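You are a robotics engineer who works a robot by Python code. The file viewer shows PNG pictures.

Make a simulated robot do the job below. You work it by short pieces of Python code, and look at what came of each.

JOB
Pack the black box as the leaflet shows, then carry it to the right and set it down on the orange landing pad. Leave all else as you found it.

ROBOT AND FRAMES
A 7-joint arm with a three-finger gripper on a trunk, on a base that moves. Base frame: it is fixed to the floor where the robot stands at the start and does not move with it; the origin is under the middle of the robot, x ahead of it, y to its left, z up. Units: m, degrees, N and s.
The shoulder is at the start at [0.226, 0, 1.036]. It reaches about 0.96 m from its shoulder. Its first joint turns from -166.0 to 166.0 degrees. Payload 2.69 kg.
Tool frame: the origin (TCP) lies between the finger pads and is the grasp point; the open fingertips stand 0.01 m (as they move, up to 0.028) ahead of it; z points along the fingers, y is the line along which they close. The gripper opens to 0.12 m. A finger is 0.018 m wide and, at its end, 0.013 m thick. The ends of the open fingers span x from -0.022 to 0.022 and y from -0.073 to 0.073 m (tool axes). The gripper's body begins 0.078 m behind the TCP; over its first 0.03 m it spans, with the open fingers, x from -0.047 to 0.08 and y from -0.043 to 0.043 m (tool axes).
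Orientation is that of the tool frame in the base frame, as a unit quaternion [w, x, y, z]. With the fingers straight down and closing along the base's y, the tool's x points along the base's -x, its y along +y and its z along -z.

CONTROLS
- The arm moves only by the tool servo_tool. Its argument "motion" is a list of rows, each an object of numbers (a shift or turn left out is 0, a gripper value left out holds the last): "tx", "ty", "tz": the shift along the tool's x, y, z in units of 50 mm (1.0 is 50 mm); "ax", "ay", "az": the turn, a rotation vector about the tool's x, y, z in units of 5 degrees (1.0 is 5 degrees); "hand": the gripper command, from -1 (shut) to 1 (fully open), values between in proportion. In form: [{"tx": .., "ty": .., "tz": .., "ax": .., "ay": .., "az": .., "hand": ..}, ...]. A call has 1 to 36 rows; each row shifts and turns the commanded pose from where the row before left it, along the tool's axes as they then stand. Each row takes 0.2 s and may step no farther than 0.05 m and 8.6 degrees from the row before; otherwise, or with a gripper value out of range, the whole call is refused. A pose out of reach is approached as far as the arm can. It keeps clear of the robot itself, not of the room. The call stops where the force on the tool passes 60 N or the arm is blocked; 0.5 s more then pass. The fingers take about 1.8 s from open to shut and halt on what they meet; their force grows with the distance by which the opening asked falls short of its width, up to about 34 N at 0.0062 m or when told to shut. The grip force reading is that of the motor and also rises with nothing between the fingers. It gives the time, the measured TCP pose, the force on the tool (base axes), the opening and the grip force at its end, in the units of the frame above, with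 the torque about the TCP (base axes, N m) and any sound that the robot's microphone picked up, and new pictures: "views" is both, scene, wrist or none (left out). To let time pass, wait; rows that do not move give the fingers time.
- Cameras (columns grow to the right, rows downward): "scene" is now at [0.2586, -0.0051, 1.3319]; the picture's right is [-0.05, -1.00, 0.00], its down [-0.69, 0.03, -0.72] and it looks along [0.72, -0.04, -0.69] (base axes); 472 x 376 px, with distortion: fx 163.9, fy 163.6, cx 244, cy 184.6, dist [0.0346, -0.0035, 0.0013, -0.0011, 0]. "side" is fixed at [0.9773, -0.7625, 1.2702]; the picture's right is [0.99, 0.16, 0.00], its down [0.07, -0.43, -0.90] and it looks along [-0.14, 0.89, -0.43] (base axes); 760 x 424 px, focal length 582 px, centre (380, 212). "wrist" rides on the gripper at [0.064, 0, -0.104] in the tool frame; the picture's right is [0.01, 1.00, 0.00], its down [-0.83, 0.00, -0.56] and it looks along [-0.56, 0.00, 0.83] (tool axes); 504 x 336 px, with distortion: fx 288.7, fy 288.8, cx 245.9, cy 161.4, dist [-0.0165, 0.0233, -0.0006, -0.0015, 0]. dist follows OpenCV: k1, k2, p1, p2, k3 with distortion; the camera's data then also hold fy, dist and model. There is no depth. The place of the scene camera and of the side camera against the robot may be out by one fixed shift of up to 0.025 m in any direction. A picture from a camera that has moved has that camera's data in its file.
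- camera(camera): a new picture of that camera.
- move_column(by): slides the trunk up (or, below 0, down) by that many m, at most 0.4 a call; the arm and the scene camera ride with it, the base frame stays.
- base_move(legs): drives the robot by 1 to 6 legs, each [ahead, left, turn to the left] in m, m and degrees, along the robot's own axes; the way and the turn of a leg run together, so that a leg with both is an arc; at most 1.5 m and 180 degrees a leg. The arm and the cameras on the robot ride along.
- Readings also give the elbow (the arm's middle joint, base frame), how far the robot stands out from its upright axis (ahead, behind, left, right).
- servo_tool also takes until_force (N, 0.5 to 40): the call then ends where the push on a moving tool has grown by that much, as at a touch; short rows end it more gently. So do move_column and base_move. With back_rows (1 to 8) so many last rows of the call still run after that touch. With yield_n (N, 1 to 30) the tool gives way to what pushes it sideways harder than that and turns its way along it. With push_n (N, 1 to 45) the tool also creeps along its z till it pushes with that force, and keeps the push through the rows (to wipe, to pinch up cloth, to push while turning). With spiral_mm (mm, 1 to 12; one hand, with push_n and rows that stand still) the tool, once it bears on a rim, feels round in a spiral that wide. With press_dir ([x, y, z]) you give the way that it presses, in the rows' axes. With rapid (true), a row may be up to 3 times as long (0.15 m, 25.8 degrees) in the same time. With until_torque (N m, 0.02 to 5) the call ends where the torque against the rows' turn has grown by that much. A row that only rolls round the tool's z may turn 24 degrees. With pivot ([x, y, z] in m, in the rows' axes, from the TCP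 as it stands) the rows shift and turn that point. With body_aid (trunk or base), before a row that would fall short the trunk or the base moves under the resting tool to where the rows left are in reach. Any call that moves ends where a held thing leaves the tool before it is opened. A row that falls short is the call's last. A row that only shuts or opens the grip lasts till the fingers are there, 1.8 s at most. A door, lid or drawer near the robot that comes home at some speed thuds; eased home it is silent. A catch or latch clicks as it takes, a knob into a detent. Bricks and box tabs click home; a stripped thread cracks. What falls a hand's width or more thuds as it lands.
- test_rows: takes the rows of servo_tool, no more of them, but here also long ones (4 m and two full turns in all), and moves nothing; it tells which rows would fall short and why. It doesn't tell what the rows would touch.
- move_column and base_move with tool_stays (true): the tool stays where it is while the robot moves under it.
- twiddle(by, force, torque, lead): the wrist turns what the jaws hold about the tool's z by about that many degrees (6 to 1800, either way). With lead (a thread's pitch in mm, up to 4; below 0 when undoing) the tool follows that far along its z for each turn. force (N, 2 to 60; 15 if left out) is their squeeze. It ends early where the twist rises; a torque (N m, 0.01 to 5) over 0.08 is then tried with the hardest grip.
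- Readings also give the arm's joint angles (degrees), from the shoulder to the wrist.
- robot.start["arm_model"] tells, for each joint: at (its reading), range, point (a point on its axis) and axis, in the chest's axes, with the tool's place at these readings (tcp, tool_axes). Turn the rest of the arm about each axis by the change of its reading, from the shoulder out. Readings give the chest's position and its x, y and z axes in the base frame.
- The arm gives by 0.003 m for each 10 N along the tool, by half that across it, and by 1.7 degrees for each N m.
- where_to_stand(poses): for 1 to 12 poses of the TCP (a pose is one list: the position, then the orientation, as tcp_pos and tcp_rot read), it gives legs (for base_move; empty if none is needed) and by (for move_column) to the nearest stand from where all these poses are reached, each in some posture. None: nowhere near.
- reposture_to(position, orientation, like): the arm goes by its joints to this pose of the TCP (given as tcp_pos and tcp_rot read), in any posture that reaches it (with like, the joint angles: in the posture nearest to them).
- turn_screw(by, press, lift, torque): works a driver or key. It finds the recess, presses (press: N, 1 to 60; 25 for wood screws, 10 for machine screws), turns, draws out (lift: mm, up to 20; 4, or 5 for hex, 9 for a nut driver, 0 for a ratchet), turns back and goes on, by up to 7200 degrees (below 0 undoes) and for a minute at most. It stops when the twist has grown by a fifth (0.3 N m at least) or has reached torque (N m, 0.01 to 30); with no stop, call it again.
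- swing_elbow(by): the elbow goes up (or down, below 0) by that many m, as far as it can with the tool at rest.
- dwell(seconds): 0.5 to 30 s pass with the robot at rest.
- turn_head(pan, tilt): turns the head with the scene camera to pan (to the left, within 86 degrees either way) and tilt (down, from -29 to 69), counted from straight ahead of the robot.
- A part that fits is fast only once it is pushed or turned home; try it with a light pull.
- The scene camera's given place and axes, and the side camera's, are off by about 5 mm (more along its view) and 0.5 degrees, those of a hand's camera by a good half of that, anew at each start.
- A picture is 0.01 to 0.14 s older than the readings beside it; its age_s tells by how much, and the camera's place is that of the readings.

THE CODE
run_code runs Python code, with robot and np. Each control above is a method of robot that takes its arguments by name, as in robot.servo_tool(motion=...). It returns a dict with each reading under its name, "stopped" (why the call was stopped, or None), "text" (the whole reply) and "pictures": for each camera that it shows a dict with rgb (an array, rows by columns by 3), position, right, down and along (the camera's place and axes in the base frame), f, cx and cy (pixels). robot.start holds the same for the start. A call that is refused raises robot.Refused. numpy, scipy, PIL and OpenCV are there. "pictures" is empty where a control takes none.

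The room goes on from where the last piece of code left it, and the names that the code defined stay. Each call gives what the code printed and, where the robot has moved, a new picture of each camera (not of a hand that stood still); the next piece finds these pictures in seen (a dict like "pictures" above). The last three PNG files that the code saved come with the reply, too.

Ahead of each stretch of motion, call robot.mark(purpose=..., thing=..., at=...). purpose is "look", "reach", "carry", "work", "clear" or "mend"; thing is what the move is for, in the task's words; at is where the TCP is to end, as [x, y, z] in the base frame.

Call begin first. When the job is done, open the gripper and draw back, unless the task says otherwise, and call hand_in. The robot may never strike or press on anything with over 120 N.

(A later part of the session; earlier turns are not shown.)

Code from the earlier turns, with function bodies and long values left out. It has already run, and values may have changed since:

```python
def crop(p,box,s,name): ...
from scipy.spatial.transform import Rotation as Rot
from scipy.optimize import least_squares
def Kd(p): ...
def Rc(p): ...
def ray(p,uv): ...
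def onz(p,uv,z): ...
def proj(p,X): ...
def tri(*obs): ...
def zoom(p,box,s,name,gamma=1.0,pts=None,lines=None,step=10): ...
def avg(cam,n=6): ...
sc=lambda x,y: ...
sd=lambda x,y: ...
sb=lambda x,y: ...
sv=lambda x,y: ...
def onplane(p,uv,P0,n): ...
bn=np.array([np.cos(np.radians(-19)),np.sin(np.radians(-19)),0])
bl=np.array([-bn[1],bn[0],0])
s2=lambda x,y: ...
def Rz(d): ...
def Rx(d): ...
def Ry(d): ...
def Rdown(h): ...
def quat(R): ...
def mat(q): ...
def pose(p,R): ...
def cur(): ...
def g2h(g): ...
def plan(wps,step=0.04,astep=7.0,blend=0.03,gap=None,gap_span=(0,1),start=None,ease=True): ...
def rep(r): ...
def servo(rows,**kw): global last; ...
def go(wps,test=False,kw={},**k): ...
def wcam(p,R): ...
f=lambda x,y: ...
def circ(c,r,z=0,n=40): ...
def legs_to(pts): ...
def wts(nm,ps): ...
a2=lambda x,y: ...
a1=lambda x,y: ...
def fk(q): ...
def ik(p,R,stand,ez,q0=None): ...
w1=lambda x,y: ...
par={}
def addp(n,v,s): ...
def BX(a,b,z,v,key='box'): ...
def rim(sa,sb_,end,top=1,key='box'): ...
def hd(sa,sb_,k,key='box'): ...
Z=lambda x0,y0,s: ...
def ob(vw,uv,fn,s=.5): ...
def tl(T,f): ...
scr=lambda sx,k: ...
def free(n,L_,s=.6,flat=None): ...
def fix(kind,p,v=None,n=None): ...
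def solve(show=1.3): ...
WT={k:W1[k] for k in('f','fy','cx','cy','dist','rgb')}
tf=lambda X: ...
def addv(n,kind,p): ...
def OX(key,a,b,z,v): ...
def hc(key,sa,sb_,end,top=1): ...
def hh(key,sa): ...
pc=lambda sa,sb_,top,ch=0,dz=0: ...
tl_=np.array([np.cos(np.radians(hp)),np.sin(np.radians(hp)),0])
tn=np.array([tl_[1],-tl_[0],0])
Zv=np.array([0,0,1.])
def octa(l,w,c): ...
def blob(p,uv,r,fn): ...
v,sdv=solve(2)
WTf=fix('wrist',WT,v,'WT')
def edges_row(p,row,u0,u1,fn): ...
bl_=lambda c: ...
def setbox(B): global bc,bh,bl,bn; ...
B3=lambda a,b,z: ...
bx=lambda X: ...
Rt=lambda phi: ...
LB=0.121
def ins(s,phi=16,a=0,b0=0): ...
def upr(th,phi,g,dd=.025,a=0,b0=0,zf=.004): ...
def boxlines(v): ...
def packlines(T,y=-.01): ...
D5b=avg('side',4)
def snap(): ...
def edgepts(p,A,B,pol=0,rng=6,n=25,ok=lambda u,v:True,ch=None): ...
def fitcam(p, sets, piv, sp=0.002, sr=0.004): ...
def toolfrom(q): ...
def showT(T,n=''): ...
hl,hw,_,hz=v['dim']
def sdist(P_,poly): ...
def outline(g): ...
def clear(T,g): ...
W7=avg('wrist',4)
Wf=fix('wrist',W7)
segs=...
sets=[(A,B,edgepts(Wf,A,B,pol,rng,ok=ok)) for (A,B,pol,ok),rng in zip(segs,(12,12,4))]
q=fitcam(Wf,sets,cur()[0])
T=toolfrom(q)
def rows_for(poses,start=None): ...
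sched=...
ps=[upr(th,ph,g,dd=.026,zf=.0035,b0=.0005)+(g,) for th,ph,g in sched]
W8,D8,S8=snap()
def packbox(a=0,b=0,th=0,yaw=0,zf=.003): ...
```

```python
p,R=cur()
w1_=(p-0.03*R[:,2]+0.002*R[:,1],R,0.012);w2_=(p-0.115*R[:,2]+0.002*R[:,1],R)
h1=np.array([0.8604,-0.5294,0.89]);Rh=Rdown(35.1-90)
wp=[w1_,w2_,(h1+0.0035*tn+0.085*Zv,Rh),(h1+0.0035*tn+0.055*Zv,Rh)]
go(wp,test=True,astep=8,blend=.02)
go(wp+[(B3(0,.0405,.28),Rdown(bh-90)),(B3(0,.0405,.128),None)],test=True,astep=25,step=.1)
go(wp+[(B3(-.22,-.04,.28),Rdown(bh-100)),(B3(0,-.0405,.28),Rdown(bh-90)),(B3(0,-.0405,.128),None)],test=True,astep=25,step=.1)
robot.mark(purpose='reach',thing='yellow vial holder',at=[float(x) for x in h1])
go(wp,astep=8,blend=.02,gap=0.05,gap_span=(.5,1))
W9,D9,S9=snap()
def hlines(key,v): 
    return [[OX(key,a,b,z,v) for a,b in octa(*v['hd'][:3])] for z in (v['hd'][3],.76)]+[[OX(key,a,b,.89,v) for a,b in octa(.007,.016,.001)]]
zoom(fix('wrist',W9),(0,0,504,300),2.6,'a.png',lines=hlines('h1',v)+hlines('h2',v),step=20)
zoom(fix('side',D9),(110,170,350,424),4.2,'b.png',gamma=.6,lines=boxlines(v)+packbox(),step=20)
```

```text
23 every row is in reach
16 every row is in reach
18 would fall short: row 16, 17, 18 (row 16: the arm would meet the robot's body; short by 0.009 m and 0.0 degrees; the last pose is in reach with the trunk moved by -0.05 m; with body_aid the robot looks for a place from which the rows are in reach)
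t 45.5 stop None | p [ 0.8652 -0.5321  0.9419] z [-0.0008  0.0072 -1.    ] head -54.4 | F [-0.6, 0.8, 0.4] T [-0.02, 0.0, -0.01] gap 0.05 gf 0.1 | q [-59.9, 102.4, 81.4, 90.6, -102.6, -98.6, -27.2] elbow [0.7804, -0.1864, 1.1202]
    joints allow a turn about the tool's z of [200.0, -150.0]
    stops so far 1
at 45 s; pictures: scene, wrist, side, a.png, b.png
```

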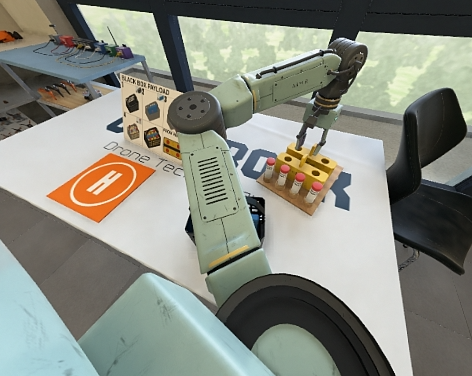

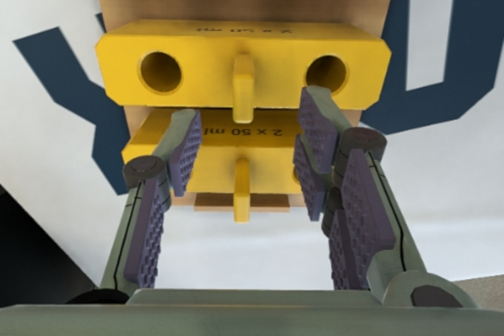

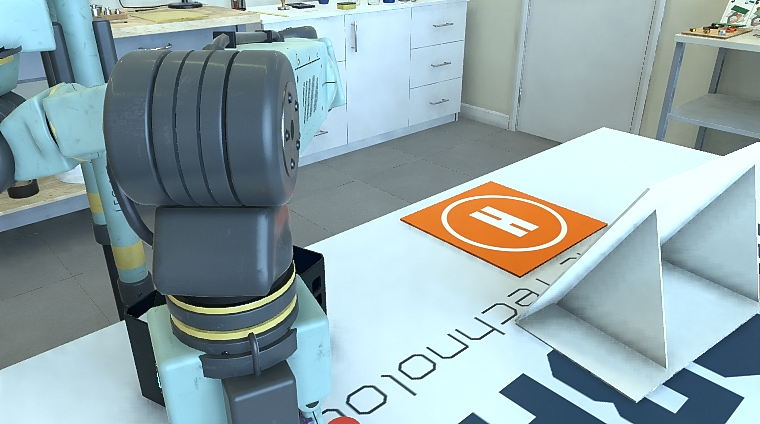

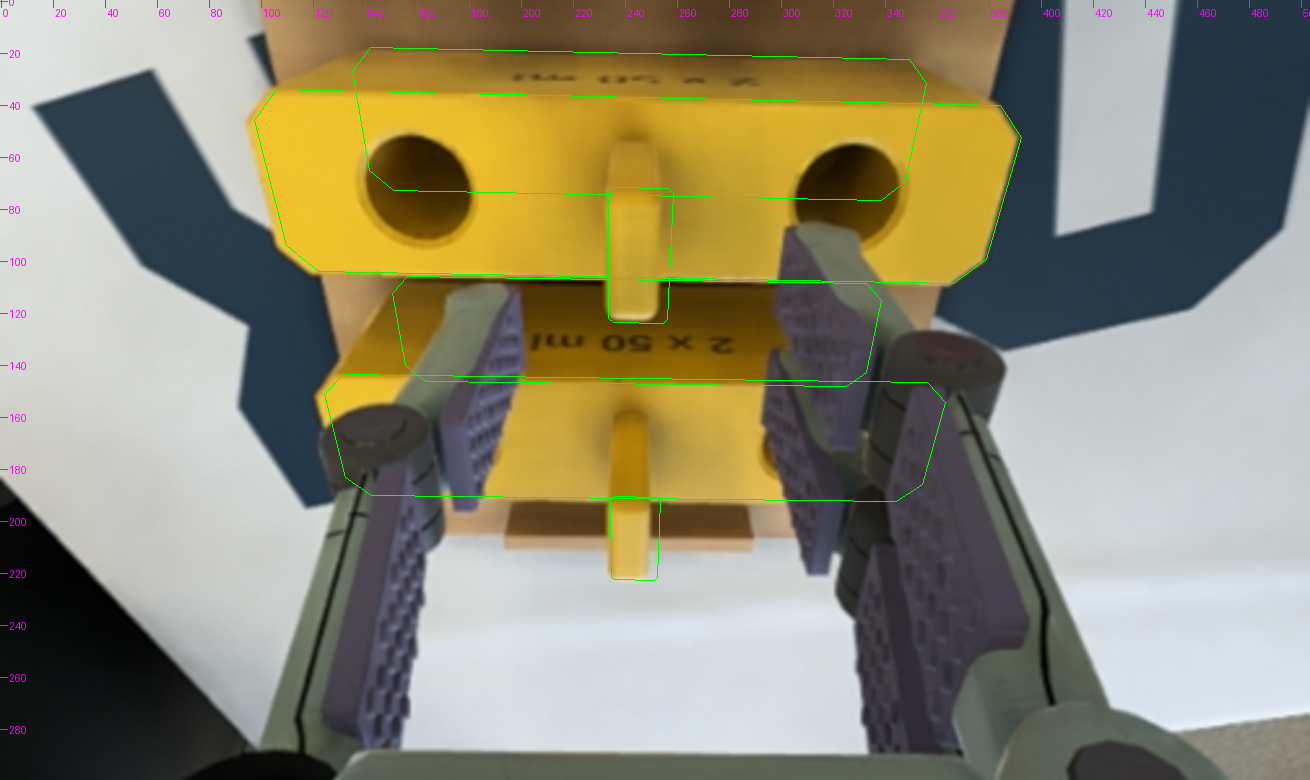

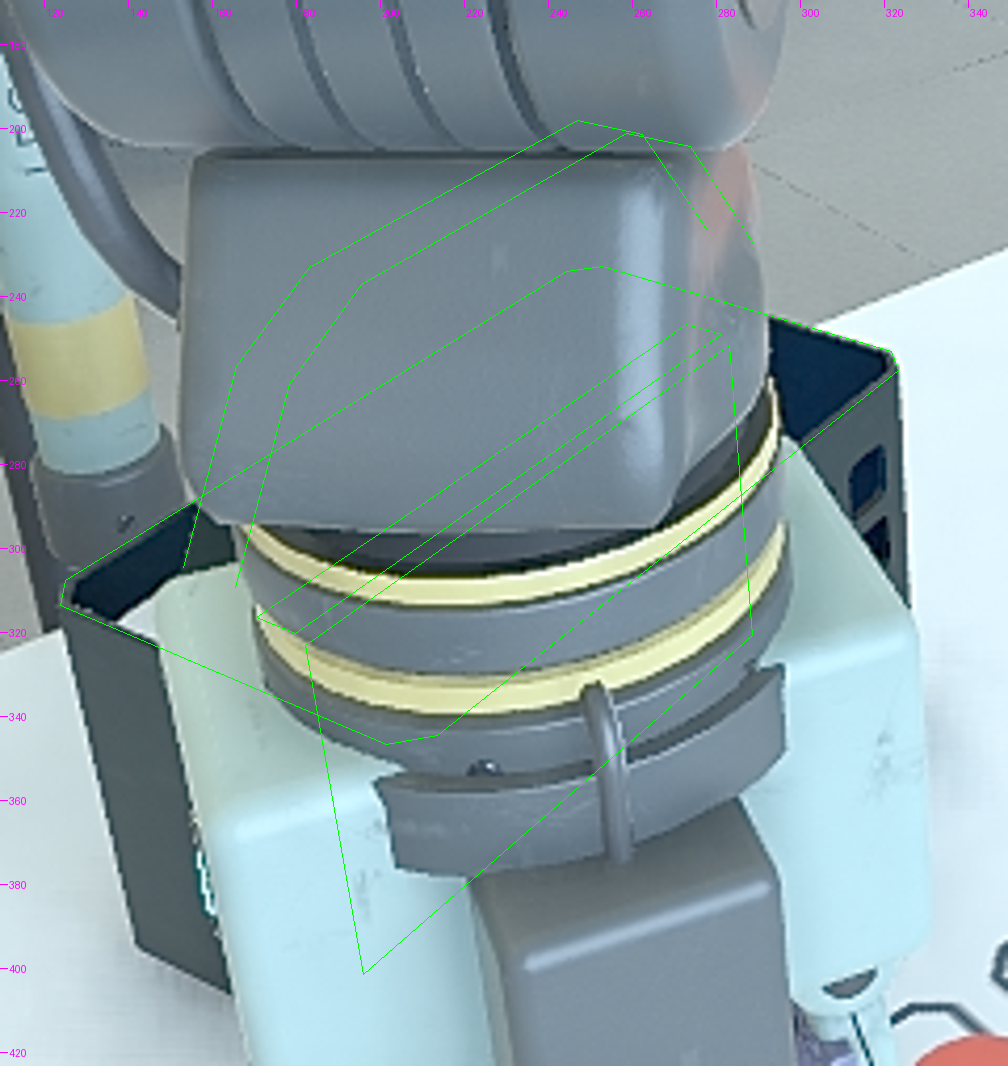

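```python
z9=Z(0,0,2.6)
def wview(W):
    p,R=W['tcp'];q=dict(WTf);q['rgb']=W['rgb'];M=R@Rc(WTf);q.update(position=p+R@WTf['position'],right=M[:,0],down=M[:,1],along=M[:,2]);return q
Wq=wview(W9)
C=np.array([onz(Wq,z9(*u),.8405) for u in [(268,88),(245,120),(276,247),(308,274),(950,286),(987,260),(1020,137),(997,105)]])
print((C-C.mean(0))@np.array([tl_,tn]).T);c1=C.mean(0);d=(C[4:].mean(0)-C[:4].mean(0));yaw=np.degrees(np.arctan2(d[1],d[0]));print(c1,yaw)
pg=c1+0.0035*tn;pg[2]=0.888
go([(pg,Rdown(yaw-90))],step=0.025,gap=0.03,gap_span=(.6,1))
servo([{'hand':g2h(0.004)},{}]);Tg=cur()
W10=avg('wrist',4)
zoom(W10,(0,0,504,300),2.6,'a.png',step=20)
```

```text
[[-0.0947 -0.0255]
 [-0.1027 -0.0175]
 [-0.1032  0.0172]
 [-0.0958  0.0253]
 [ 0.0948  0.0255]
 [ 0.1037  0.0172]
 [ 0.1032 -0.0172]
 [ 0.0948 -0.0251]]
[ 0.8595 -0.5295  0.8405] 35.13804065002394
t 46.6 stop None | p [ 0.8609 -0.533   0.8906] z [-0.0009 -0.0018 -1.    ] head -55.0 | F [0.2, 0.3, 0.9] T [0.01, -0.04, 0.0] gap 0.0299 gf 0.1 | q [-61.1, 98.5, 84.9, 94.4, -99.1, -94.2, -28.1] elbow [0.7841, -0.1804, 1.0926]
    joints allow a turn about the tool's z of [200.0, -150.0]
    stops so far 1
t 47.7 stop None | p [ 0.861  -0.5329  0.8905] z [-0.0009 -0.0018 -1.    ] head -55.0 | F [0.2, 0.5, -0.5] T [-0.01, -0.02, -0.02] gap 0.0117 gf 26.1 | q [-61.1, 98.5, 84.9, 94.4, -99.1, -94.2, -28.1] elbow [0.7841, -0.1804, 1.0926]
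    mean force [0.11, 0.16, 0.12]
    joints allow a turn about the tool's z of [200.0, -150.0]
    stops so far 1
at 48 s; pictures: scene, wrist, side, a.png
```

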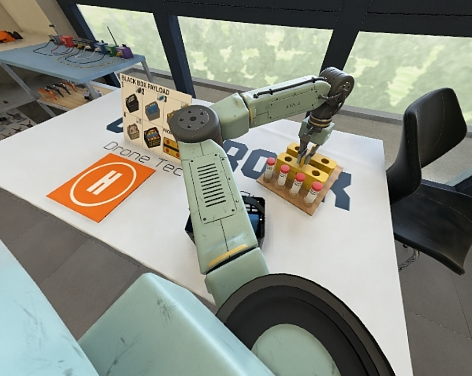

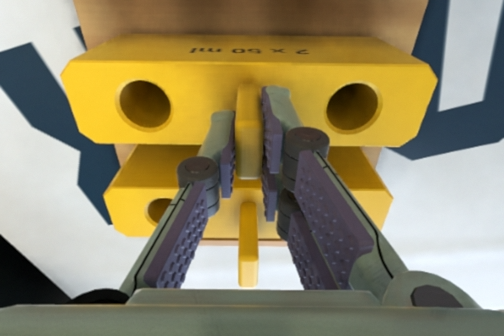

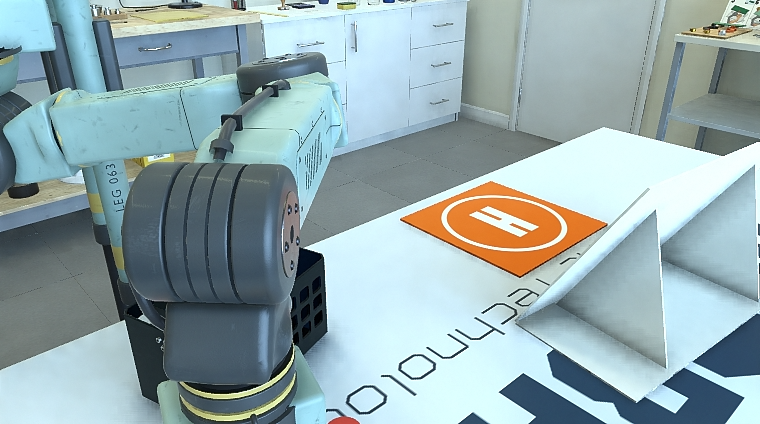

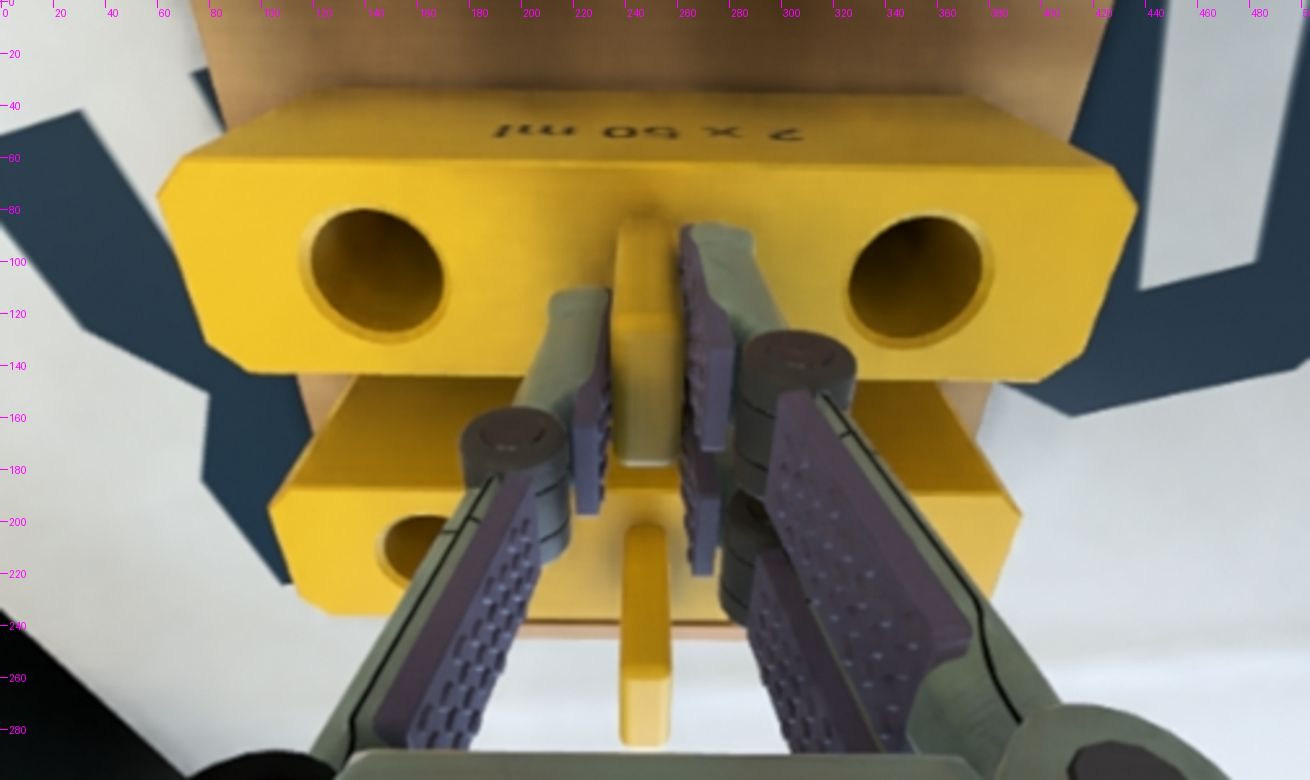

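```python
HO=np.array([(.0253,-.095,0),(.0173,-.103,0),(-.0173,-.103,0),(-.0253,-.095,0),(-.0253,.095,0),(-.0173,.103,0),(.0173,.103,0),(.0253,.095,0),(.0253,-.095,.08),(.0253,.095,.08)])
def pnp(cam,X,uv,x0):
    s=least_squares(lambda x:np.r_[(proj(cam,X@Rot.from_rotvec(x[3:]).as_matrix().T+x[:3])-uv).ravel()/.5,x[3:]/.02],x0)
    return s.x,np.abs(s.fun[:-3]).max()*.5
x,e=pnp(WTf,HO,np.array([z9(*u) for u in [(183,156),(156,196),(205,341),(249,373),(1039,382),(1083,352),(1138,207),(1114,167),(330,88),(977,96)]]),np.array([0,0,.05,0,0,0]))
print(x[:3],np.degrees(x[3:]),e);Hin=x
p,R=cur()
fin=B3(0,.037+x[0],.133);robot.mark(purpose='carry',thing='yellow vial holder',at=[float(a) for a in fin])
Rb=Rdown(bh-90)
wp=[(p+0.02*Zv,R,.025),(p+0.155*Zv,R),(B3(-.01,.10,.285),Rb),(B3(0,.0395+x[0],.268),Rb,.02)]
go(wp,blend=.03);showT(cur())
W11,D11,S11=snap()
def holdlines(T,x):
    Rr=Rot.from_rotvec(x[3:]).as_matrix()
    return [[T[0]+T[1]@(x[:3]+Rr@np.array([b,a,z])) for a,b in octa(.103,.0253,.008)] for z in (0,.08)]
zoom(wview(W11),(0,0,504,300),2.6,'a.png',gamma=.6,lines=boxlines(v)+holdlines(cur(),Hin),step=20)
zoom(fix('side',D11),(110,140,370,400),4.2,'b.png',gamma=.6,lines=boxlines(v)+holdlines(cur(),Hin),step=20)
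```

```text
[ 0.0019 -0.001   0.0491] [-1.2371 -0.5424 -0.4686] 1.043036998015026
t 51.5 stop None | p [ 0.7436 -0.2193  1.0173] z [-0.0046 -0.0032 -1.    ] head -19.9 | F [-0.3, 0.1, -1.4] T [0.01, 0.0, 0.0] gap 0.0117 gf 26.6 | q [-118.3, 106.5, 59.2, 127.3, -122.8, -102.4, -46.6] elbow [0.5795, 0.0886, 1.1572]
    joints allow a turn about the tool's z of [220.0, -10.0]
    stops so far 1
 tcp [-0.0013  0.0414  0.2665] x [ 0.0048 -1.      0.0032] z [-0.0046 -0.0033 -1.    ]
at 52 s; pictures: scene, wrist, side, a.png, b.png
```

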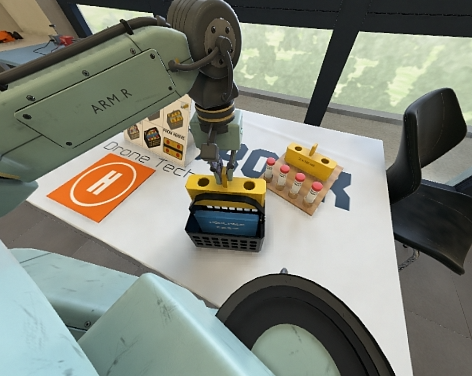

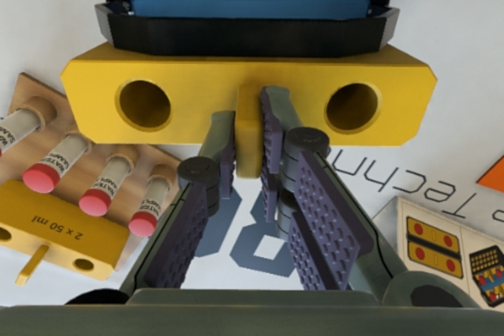

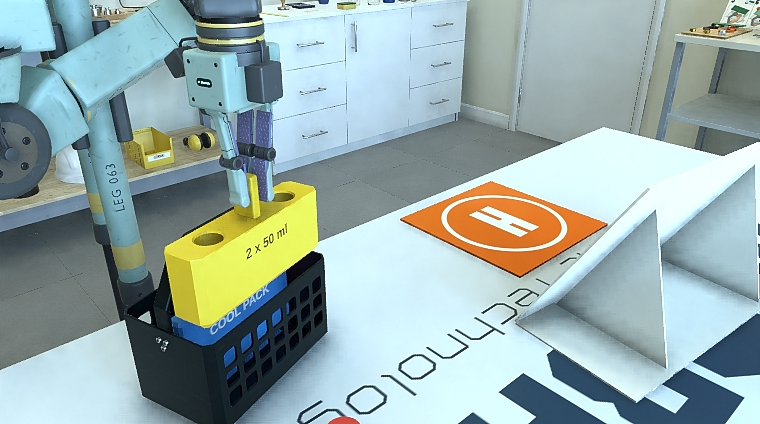

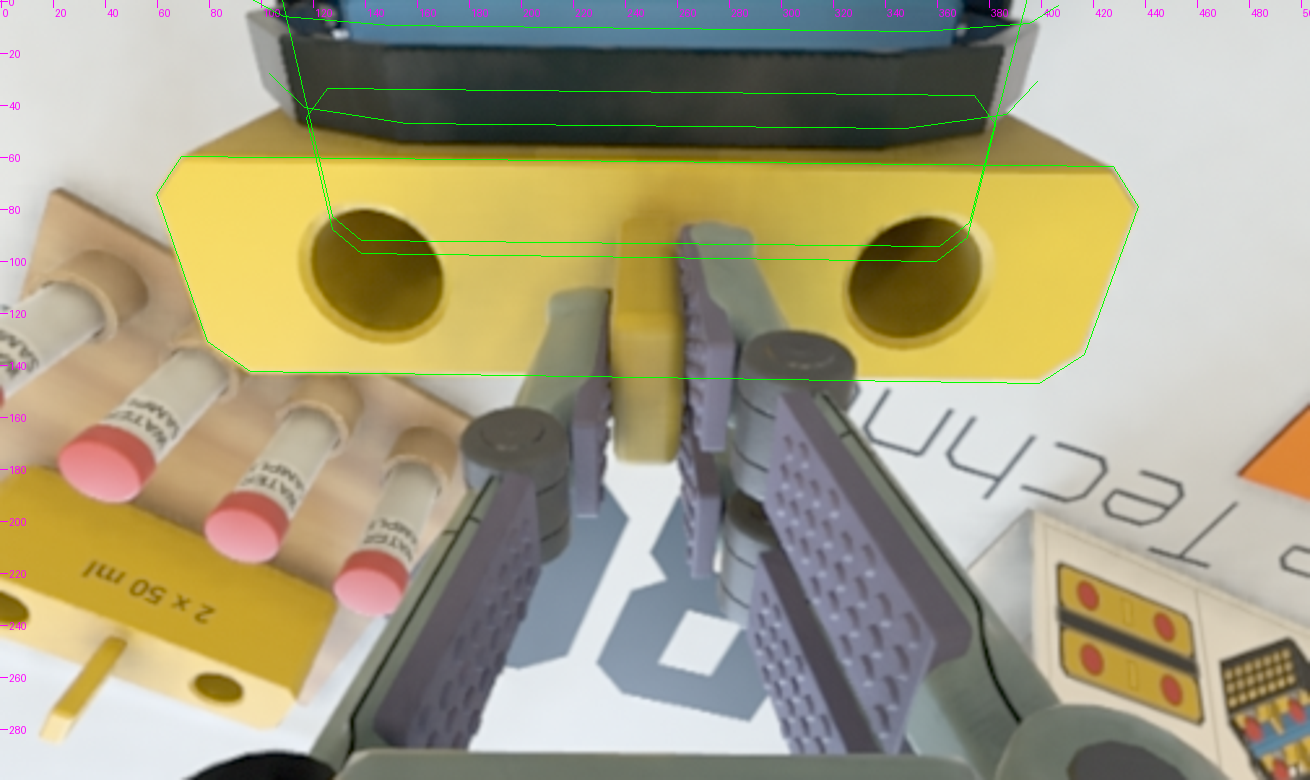

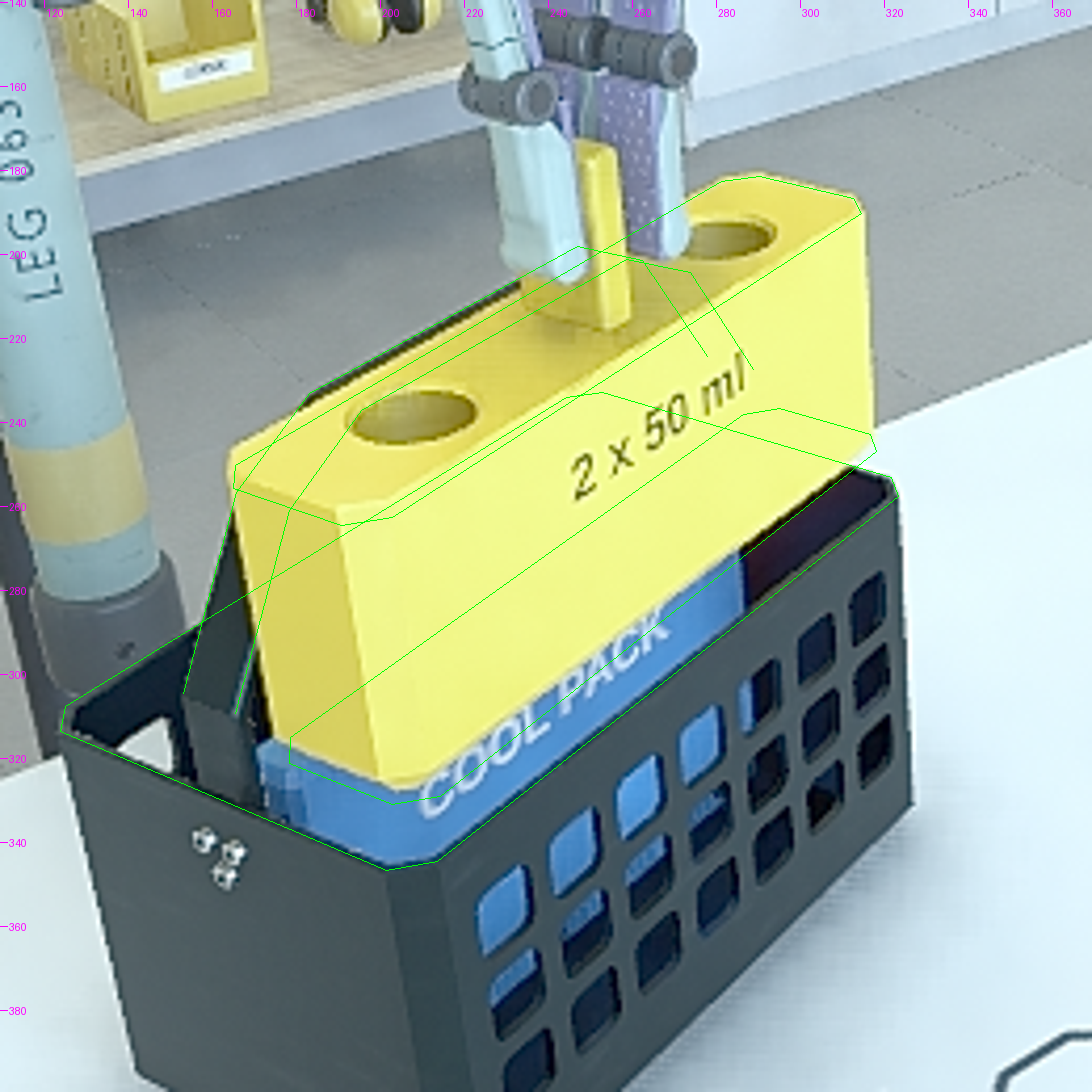

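```python
zoom(W11,(50,0,190,90),9,'a.png',gamma=.5)
zoom(W11,(310,0,450,90),9,'b.png',gamma=.5)
zoom(S11,(175,150,280,260),10,'c.png',gamma=.7)
```

```text
at 52 s; pictures: a.png, b.png, c.png
```

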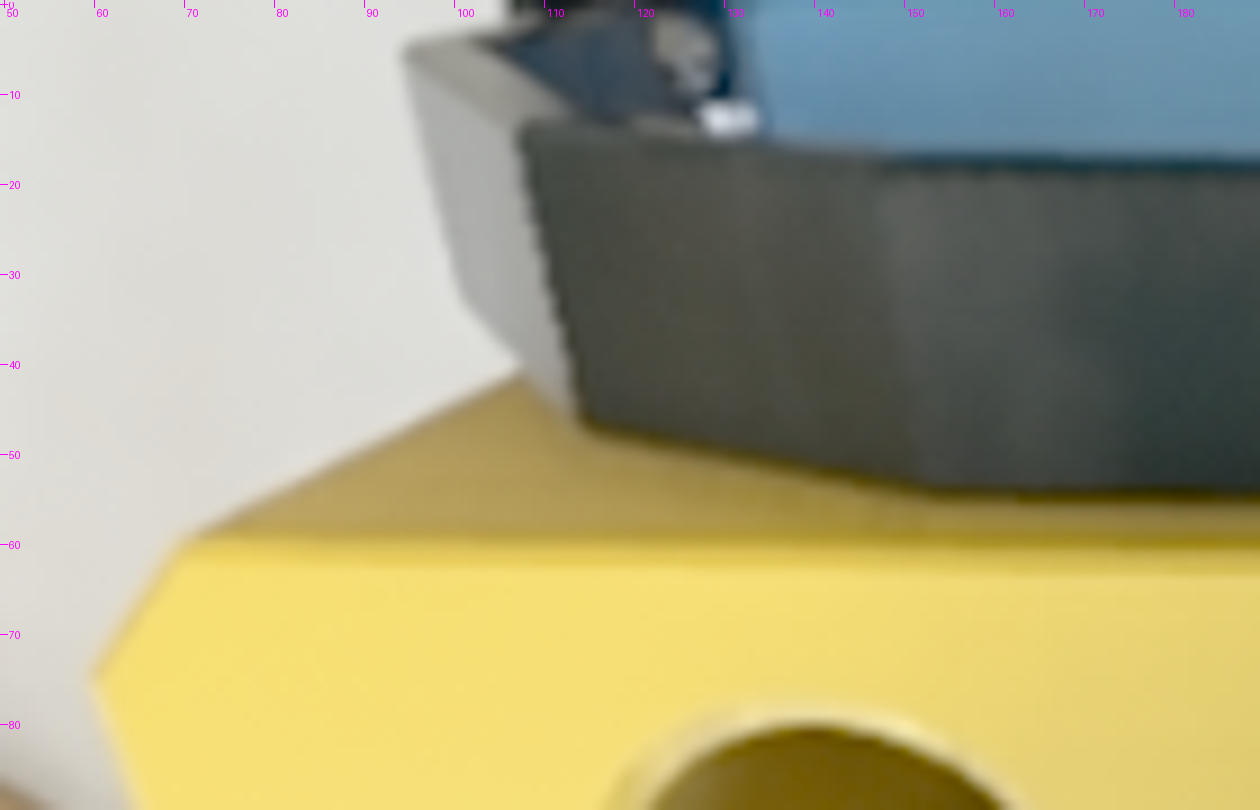

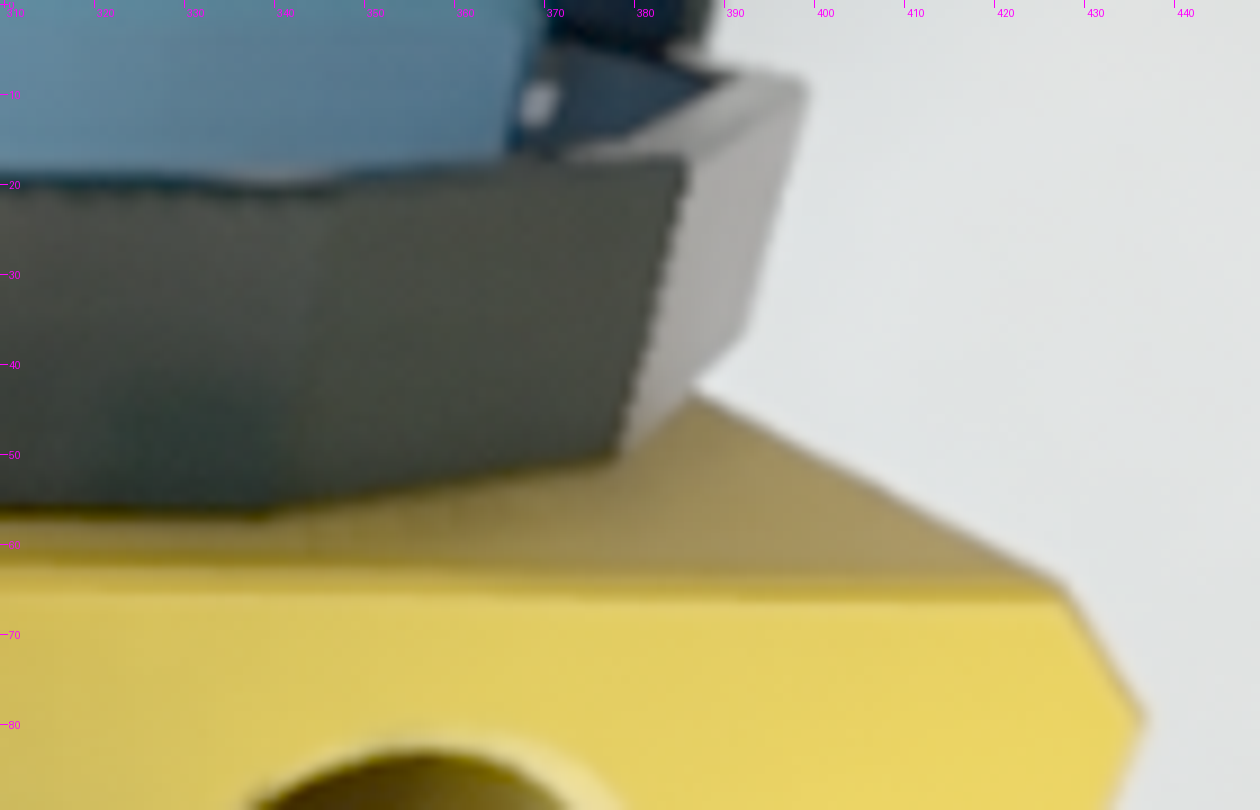

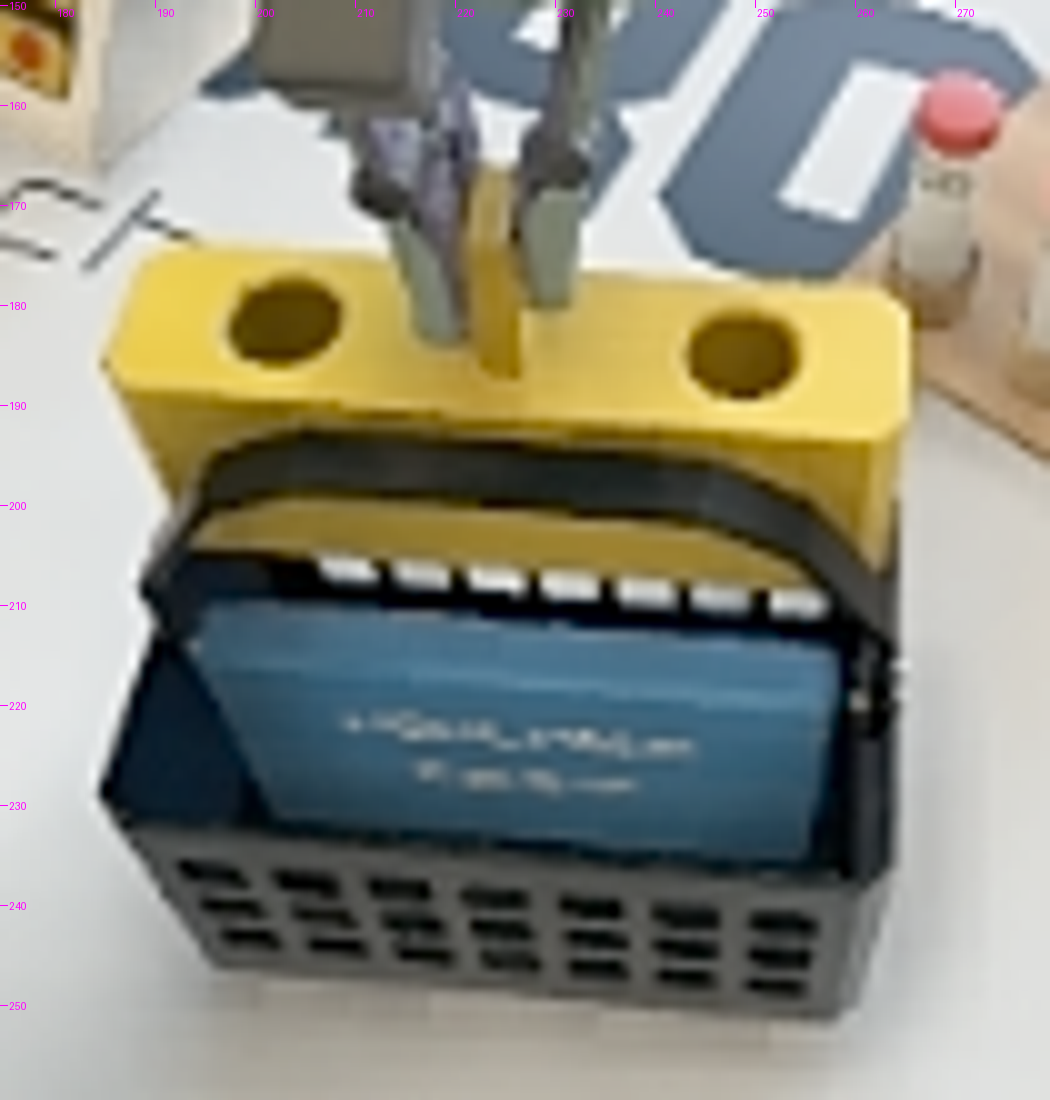

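```python
addv('W11','wrist',W11);addv('S11','scene',S11);addv('D11','side',D11);addv('D5b','side',D5b)
for k in par:
    if k[0]=='n' and k!='nWT': par[k][2]=np.array([.001]*3+[.003]*3)
ya=Z(50,0,9);yb=Z(310,0,9);yc=Z(175,150,10);yd=Z(110,140,4.2)
for uv,o in [(ya(925,497),(-1,1,0)),(ya(878,170),(-1,-1,0)),(ya(580,433),(-1,1,1)),(ya(517,128),(-1,-1,1)),(ya(459,298),(-1,1,2)),(ya(399,45),(-1,-1,2)),(yb(272,516),(1,1,0)),(yb(335,197),(1,-1,0)),(yb(619,460),(1,1,1)),(yb(690,157),(1,-1,1)),(yb(745,340),(1,1,2)),(yb(811,84),(1,-1,2))]: ob('W11',uv,hd(*o),.6 if o[2] else 1.2)
addp('hA',list(B3(0,.038,.217))+[0,0,0],np.array([.05]*3+[.03]*3));addp('hH',[.08],.01)
def HX(a,b,z,v,key='hA'): return v[key][:3]+np.array([bl0,bn0,Zv]).T@(np.diag([1,-1,1])@Rot.from_rotvec(v[key][3:]).as_matrix()@np.array([a,-b,z]))
bl0,bn0=bl.copy(),bn.copy()
def hk(sa,sb_,end,top=1,key='hA'): return lambda v:HX(sa*(v['hd'][0]-(0 if end else v['hd'][2])),sb_*(v['hd'][1]-(v['hd'][2] if end else 0)),0 if top else -v['hH'][0],v,key)
hho=lambda sa,key='hA':(lambda v:HX(sa*v['hd'][4],0,-.001,v,key))
for uv,o in [(ya(187,534),(-1,-1,0)),(ya(88,680),(-1,-1,1)),(z9(205,341),(-1,1,1)),(z9(249,373),(-1,1,0)),(z9(1039,382),(1,1,0)),(z9(1083,352),(1,1,1)),(yb(1150,718),(1,-1,1)),(yb(1064,581),(1,-1,0))]: ob('W11',uv,hk(*o))
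for uv,o in [((337,507),(-1,1,1)),((226,473),(-1,-1,1)),((231,447),(-1,-1,0)),((715,178),(1,-1,0)),((754,172),(1,-1,1)),((856,193),(1,1,1)),((864,209),(1,1,0)),((383,788),(-1,1,1,0)),((435,782),(-1,1,0,0)),((276,750),(-1,-1,1,0)),((875,441),(1,1,0,0))]: ob('D11',yd(*uv),hk(*o),.7)
ob('D11',yd(411,417),hho(-1));ob('D11',yd(725,237),hho(1));ob('S11',yc(285,321),hho(1),.35);ob('S11',yc(744,355),hho(-1),.35)
for uv,fn in [((99,797),rim(1,-1,1)),((118,827),rim(1,-1,0)),((866,887),rim(-1,-1,0)),((893,862),rim(-1,-1,1)),((213,968),rim(1,-1,0,0)),((835,1023),rim(-1,-1,0,0))]: ob('S11',yc(*uv),fn,.6)
ob('S11',yc(961,103),lambda v:v['v1'],.6)
T5=(np.array([0.7696,-0.2263,1.0026]),Rt(16.1));y5=Z(180,90,5)
for uv,f_ in zip([(629,248),(730,197),(663,74),(765,30)],[scr(1,0),scr(-1,0),scr(1,1),scr(-1,1)]): ob('D5b',y5(*uv),tl(T5,f_),1.5)
v,sdv=solve(2)
for k in ['shift','scene','side','wrist','nW1','nW11','box','dim','hdl','hd','hH','hA']: print(k,v[k],sdv[k])
setbox(v['box'])
for o in [(-1,-1,0),(1,-1,0),(-1,-1,0,0),(1,-1,0,0),(-1,1,0,0),(1,1,0,0),(-1,1,1,0),(1,1,1,0)]: print(o,bx(hk(*o)(v)))
showT(cur())
```

```text
off WT [377.5 138.2] [ 1.3 -1.7]
  off WT [364.3 182.2] [ 1.3 -2.1]
  off WT [426.8 222.7] [-2.1  0.5]
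  off W2 [228.2 246.2] [0.2 2.8]
shift [ 0.0005 -0.0036 -0.0139] [0.0021 0.0025 0.0034]
scene [0.0039 0.0024 0.0013 0.0007 0.0059 0.006 ] [0.0024 0.0027 0.0028 0.0025 0.0028 0.0022]
side [-0.0001  0.0002 -0.0018 -0.0031 -0.0021 -0.0059] [0.0022 0.003  0.0031 0.0009 0.0015 0.0012]
wrist [-0.0019 -0.0012 -0.0052  0.0004  0.0011 -0.0066] [0.0005 0.0007 0.0012 0.002  0.0021 0.0015]
nW1 [ 0.      0.0003  0.0002 -0.0029  0.0032 -0.0008] [0.0007 0.0007 0.0007 0.0023 0.0023 0.002 ]
nW11 [ 0.0008 -0.0011 -0.0014  0.0006  0.0037  0.0013] [0.0007 0.0007 0.0007 0.0024 0.0025 0.002 ]
box [ 0.7059 -0.2062  0.7524 70.3004] [0.0005 0.0007 0.0016 0.1096]
dim [0.1089 0.0662 0.0083 0.1203] [0.0004 0.0003 0.0002 0.0009]
hdl [0.0091 0.0521 0.2076 0.0793 0.192  0.1061 0.1476] [0.0001 0.0002 0.001  0.0003 0.001  0.0004 0.001 ]
hd [0.1032 0.0253 0.0081 0.8399 0.0605 0.7618] [0.0003 0.0001 0.0001 0.0015 0.0003 0.0023]
hH [0.0788] [0.0007]
hA [ 0.7395 -0.217   0.9697 -0.0098 -0.0034 -0.0004] [0.0005 0.0007 0.0012 0.0059 0.0026 0.0022]
(-1, -1, 0) [-0.094   0.01    0.2167]
(1, -1, 0) [0.0962 0.0099 0.2174]
(-1, -1, 0, 0) [-0.0937  0.0108  0.1379]
(1, -1, 0, 0) [0.0965 0.0107 0.1385]
(-1, 1, 0, 0) [-0.0937  0.0614  0.1384]
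(1, 1, 0, 0) [0.0965 0.0613 0.139 ]
(-1, 1, 1, 0) [-0.1018  0.0533  0.1383]
(1, 1, 1, 0) [0.1046 0.0532 0.139 ]
 tcp [0.0004 0.0399 0.2649] x [ 0.0039 -1.      0.0032] z [-0.0046 -0.0033 -1.    ]
at 52 s; pictures: none, as the robot has not moved
```

```python
WTf=fix('wrist',WT,v,'WT')
p,R=cur();d=-0.0013*bl+0.0007*bn
ps=[(p+d-0.006*Zv,R)]+[(p+d+0.0004*bn*k/6-(0.006+0.0205*k)*Zv,R) for k in range(1,7)]
ps+=[(ps[-1][0]-0.0015*k*Zv,R) for k in range(1,9)]
servo(rows_for(ps),until_force=3.5);showT(cur())
```

```text
t 58.3 stop stopped in row 13: the force on the tool changed by as much as was asked; the commanded pose now lies on the row's line, as far along as the tool got | p [ 0.7435 -0.2183  0.8846] z [-0.0046 -0.0033 -1.    ] head -19.8 | F [-0.7, -0.3, 1.0] T [0.04, -0.02, -0.02] gap 0.0117 gf 25.7 | q [-119.1, 97.6, 77.2, 137.3, -104.8, -92.9, -48.8] elbow [0.5837, 0.1029, 1.0914]
    joints allow a turn about the tool's z of [220.0, -30.0]
    stops so far 1
    stopped in row 13 the force on the tool changed by as much as was asked; the commanded pose now lies on the row's line, as far along as the tool got
 tcp [0.0013 0.0395 0.1322] x [ 0.0019 -1.      0.0033] z [-0.0046 -0.0033 -1.    ]
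at 58 s; pictures: scene, wrist, side
```

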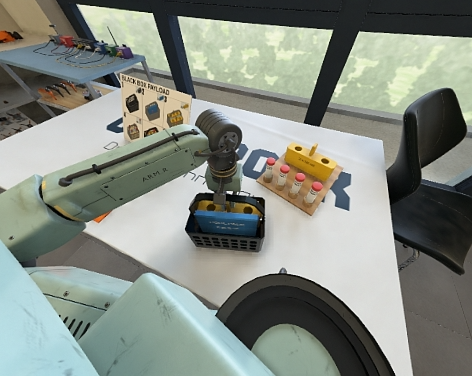

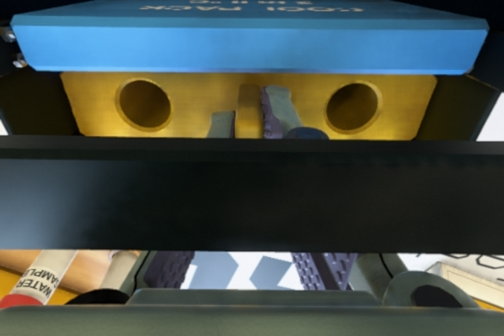

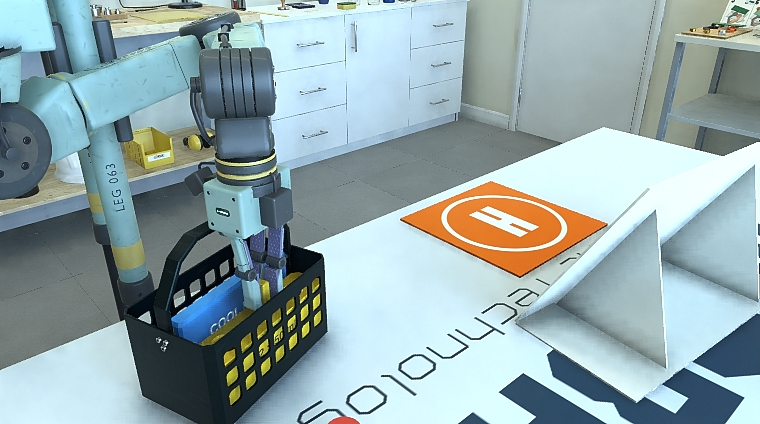

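```python
W12=avg('wrist',3);W12['tcp']=cur()
p,R=cur()
robot.mark(purpose='clear',thing='yellow vial holder',at=[float(a) for a in p+0.06*Zv])
servo([{'hand':g2h(0.04)}])
h2=np.array([0.9087,-0.5992,0.89]);Rh=Rdown(35.2-90)
robot.mark(purpose='reach',thing='second yellow vial holder',at=[float(a) for a in h2])
go([(p+0.06*Zv+0.003*bn,R,.025),(p+0.10*Zv+0.07*bn,R),(h2-0.003*tn+0.09*Zv,Rh),(h2-0.003*tn+0.055*Zv,Rh)],blend=.03)
W13,D13,S13=snap()
zoom(wview(W13),(0,0,504,300),2.6,'a.png',lines=hlines('h2',v)[:1],step=20)
```

```text
t 59.3 stop None | p [ 0.7436 -0.2183  0.8845] z [-0.0046 -0.0033 -1.    ] head -19.8 | F [0.0, -0.5, 0.7] T [-0.03, -0.02, -0.05] gap 0.0396 gf 0.0 | q [-119.1, 97.6, 77.2, 137.3, -104.8, -92.9, -48.8] elbow [0.5837, 0.1029, 1.0914]
    mean force [0.04, -0.13, 0.05]
    joints allow a turn about the tool's z of [220.0, -30.0]
    stops so far 1
t 63.2 stop None | p [ 0.9072 -0.5951  0.9468] z [ 0.0055  0.0062 -1.    ] head -55.1 | F [1.2, 0.9, -0.4] T [-0.04, 0.0, 0.03] gap 0.0396 gf 0.0 | q [-47.5, 104.7, 87.2, 71.2, -102.7, -97.4, -19.0] elbow [0.7752, -0.2619, 1.1278]
    joints allow a turn about the tool's z of [190.0, -160.0]
    stops so far 1
at 63 s; pictures: scene, wrist, side, a.png
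```

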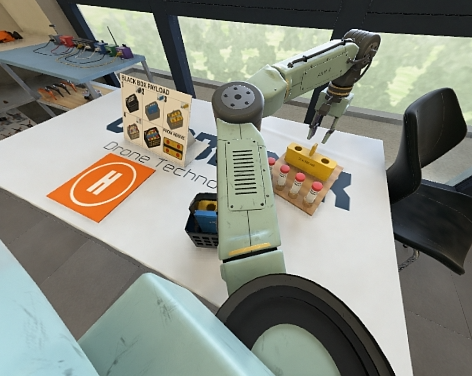

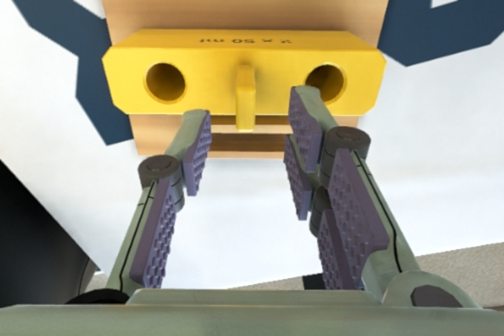

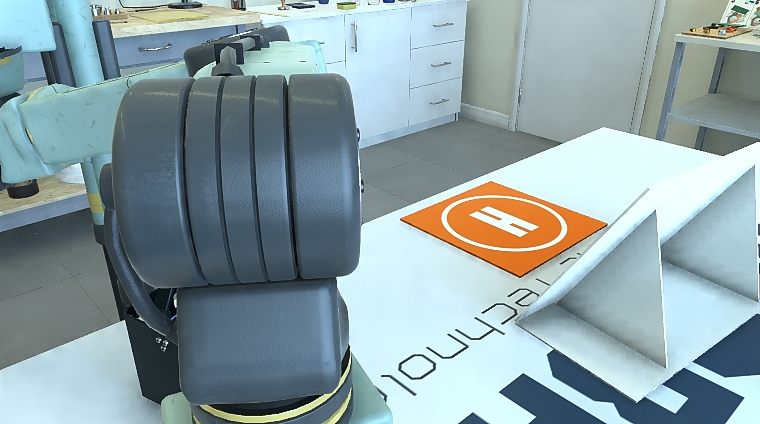

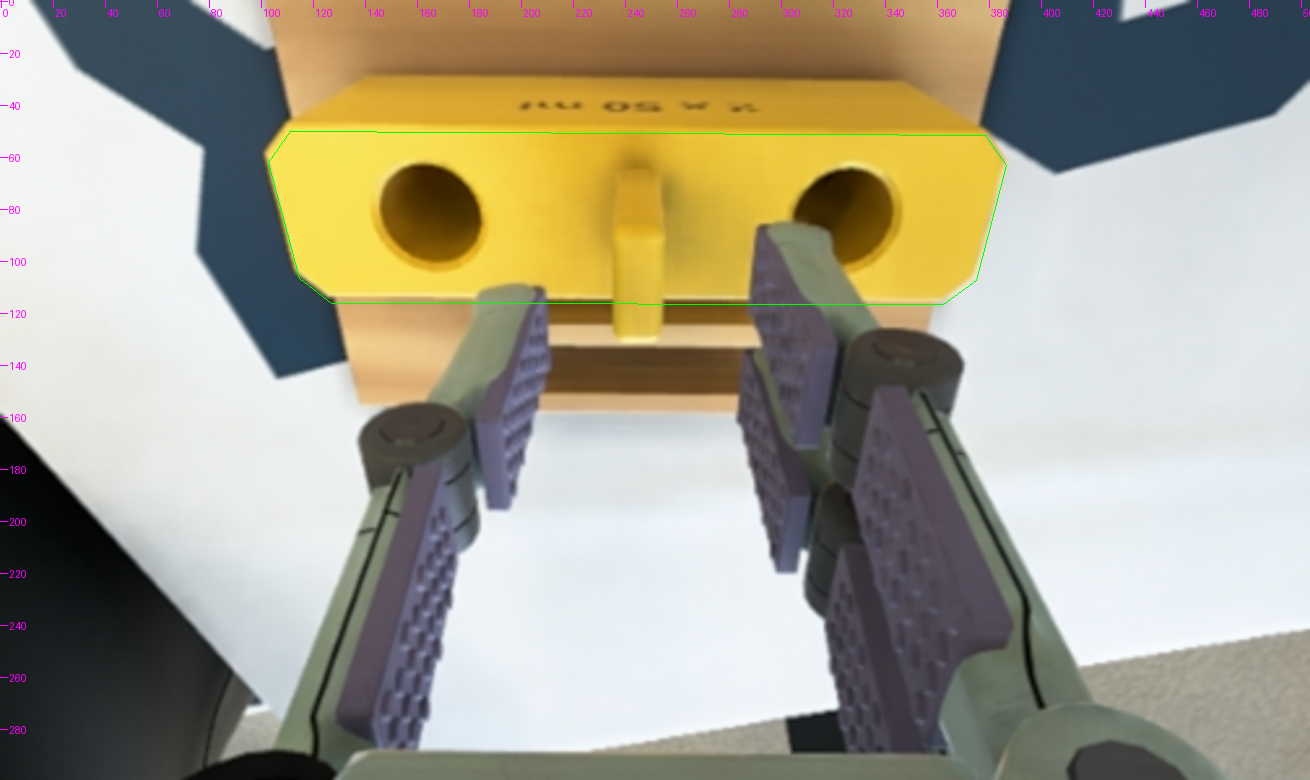

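```python
Wq=wview(W13)
C=np.array([onz(Wq,z9(*u),.840) for u in [(286,122),(263,153),(295,269),(329,296),(941,300),(974,275),(1004,160),(982,128)]])
print((C-C.mean(0))@np.array([tl_,tn]).T);c1=C.mean(0);d=(C[4:].mean(0)-C[:4].mean(0));yaw=np.degrees(np.arctan2(d[1],d[0]));print(c1,yaw)
pg=c1-0.003*tn;pg[2]=0.890
go([(pg,Rdown(yaw-90))],step=0.025,gap=0.03,gap_span=(.6,1))
servo([{'hand':g2h(0.004)},{}]);Tg2=cur()
p,R=cur()
robot.mark(purpose='carry',thing='second yellow vial holder',at=[float(a) for a in B3(0,-.04,.132)])
go([(p+0.02*Zv,R,.025),(p+0.10*Zv-0.01*tn,R),(p+0.225*Zv-0.12*tn,Rdown(-42))],blend=.04)
W14=avg('wrist',4);W14['tcp']=cur()
zoom(W14,(0,0,504,300),2.6,'a.png',step=20)
```

```text
[[-0.0947 -0.0256]
 [-0.1031 -0.0175]
 [-0.1028  0.0164]
 [-0.0945  0.0251]
 [ 0.0947  0.0258]
 [ 0.103   0.0175]
 [ 0.1029 -0.0166]
 [ 0.0945 -0.0251]]
[ 0.9073 -0.5985  0.84  ] 34.96669127302823
t 64.5 stop None | p [ 0.907  -0.597   0.8912] z [ 0.0035 -0.0063 -1.    ] head -54.9 | F [0.2, -0.2, -0.7] T [0.01, 0.04, 0.01] gap 0.0298 gf 0.0 | q [-48.5, 100.4, 89.7, 74.6, -99.8, -92.6, -20.5] elbow [0.7808, -0.2574, 1.1]
    joints allow a turn about the tool's z of [190.0, -150.0]
    stops so far 1
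t 65.6 stop None | p [ 0.907  -0.597   0.8909] z [-0.0036 -0.0026 -1.    ] head -54.9 | F [0.0, 0.3, 0.9] T [0.01, 0.05, -0.02] gap 0.0119 gf 28.0 | q [-48.3, 100.2, 89.7, 74.0, -100.1, -92.9, -20.2] elbow [0.7846, -0.258, 1.1013]
    mean force [0.02, 0.13, -0.11]
    joints allow a turn about the tool's z of [190.0, -150.0]
    stops so far 1
t 67.9 stop None | p [ 0.8352 -0.4968  1.117 ] z [ 0.0016 -0.007  -1.    ] head -42.1 | F [0.2, 0.3, -1.2] T [0.02, -0.02, 0.02] gap 0.0119 gf 28.0 | q [-63.5, 118.7, 71.7, 83.4, -118.1, -108.7, -36.5] elbow [0.7374, -0.1726, 1.2185]
    joints allow a turn about the tool's z of [210.0, -130.0]
    stops so far 1
at 68 s; pictures: scene, wrist, side, a.png
```

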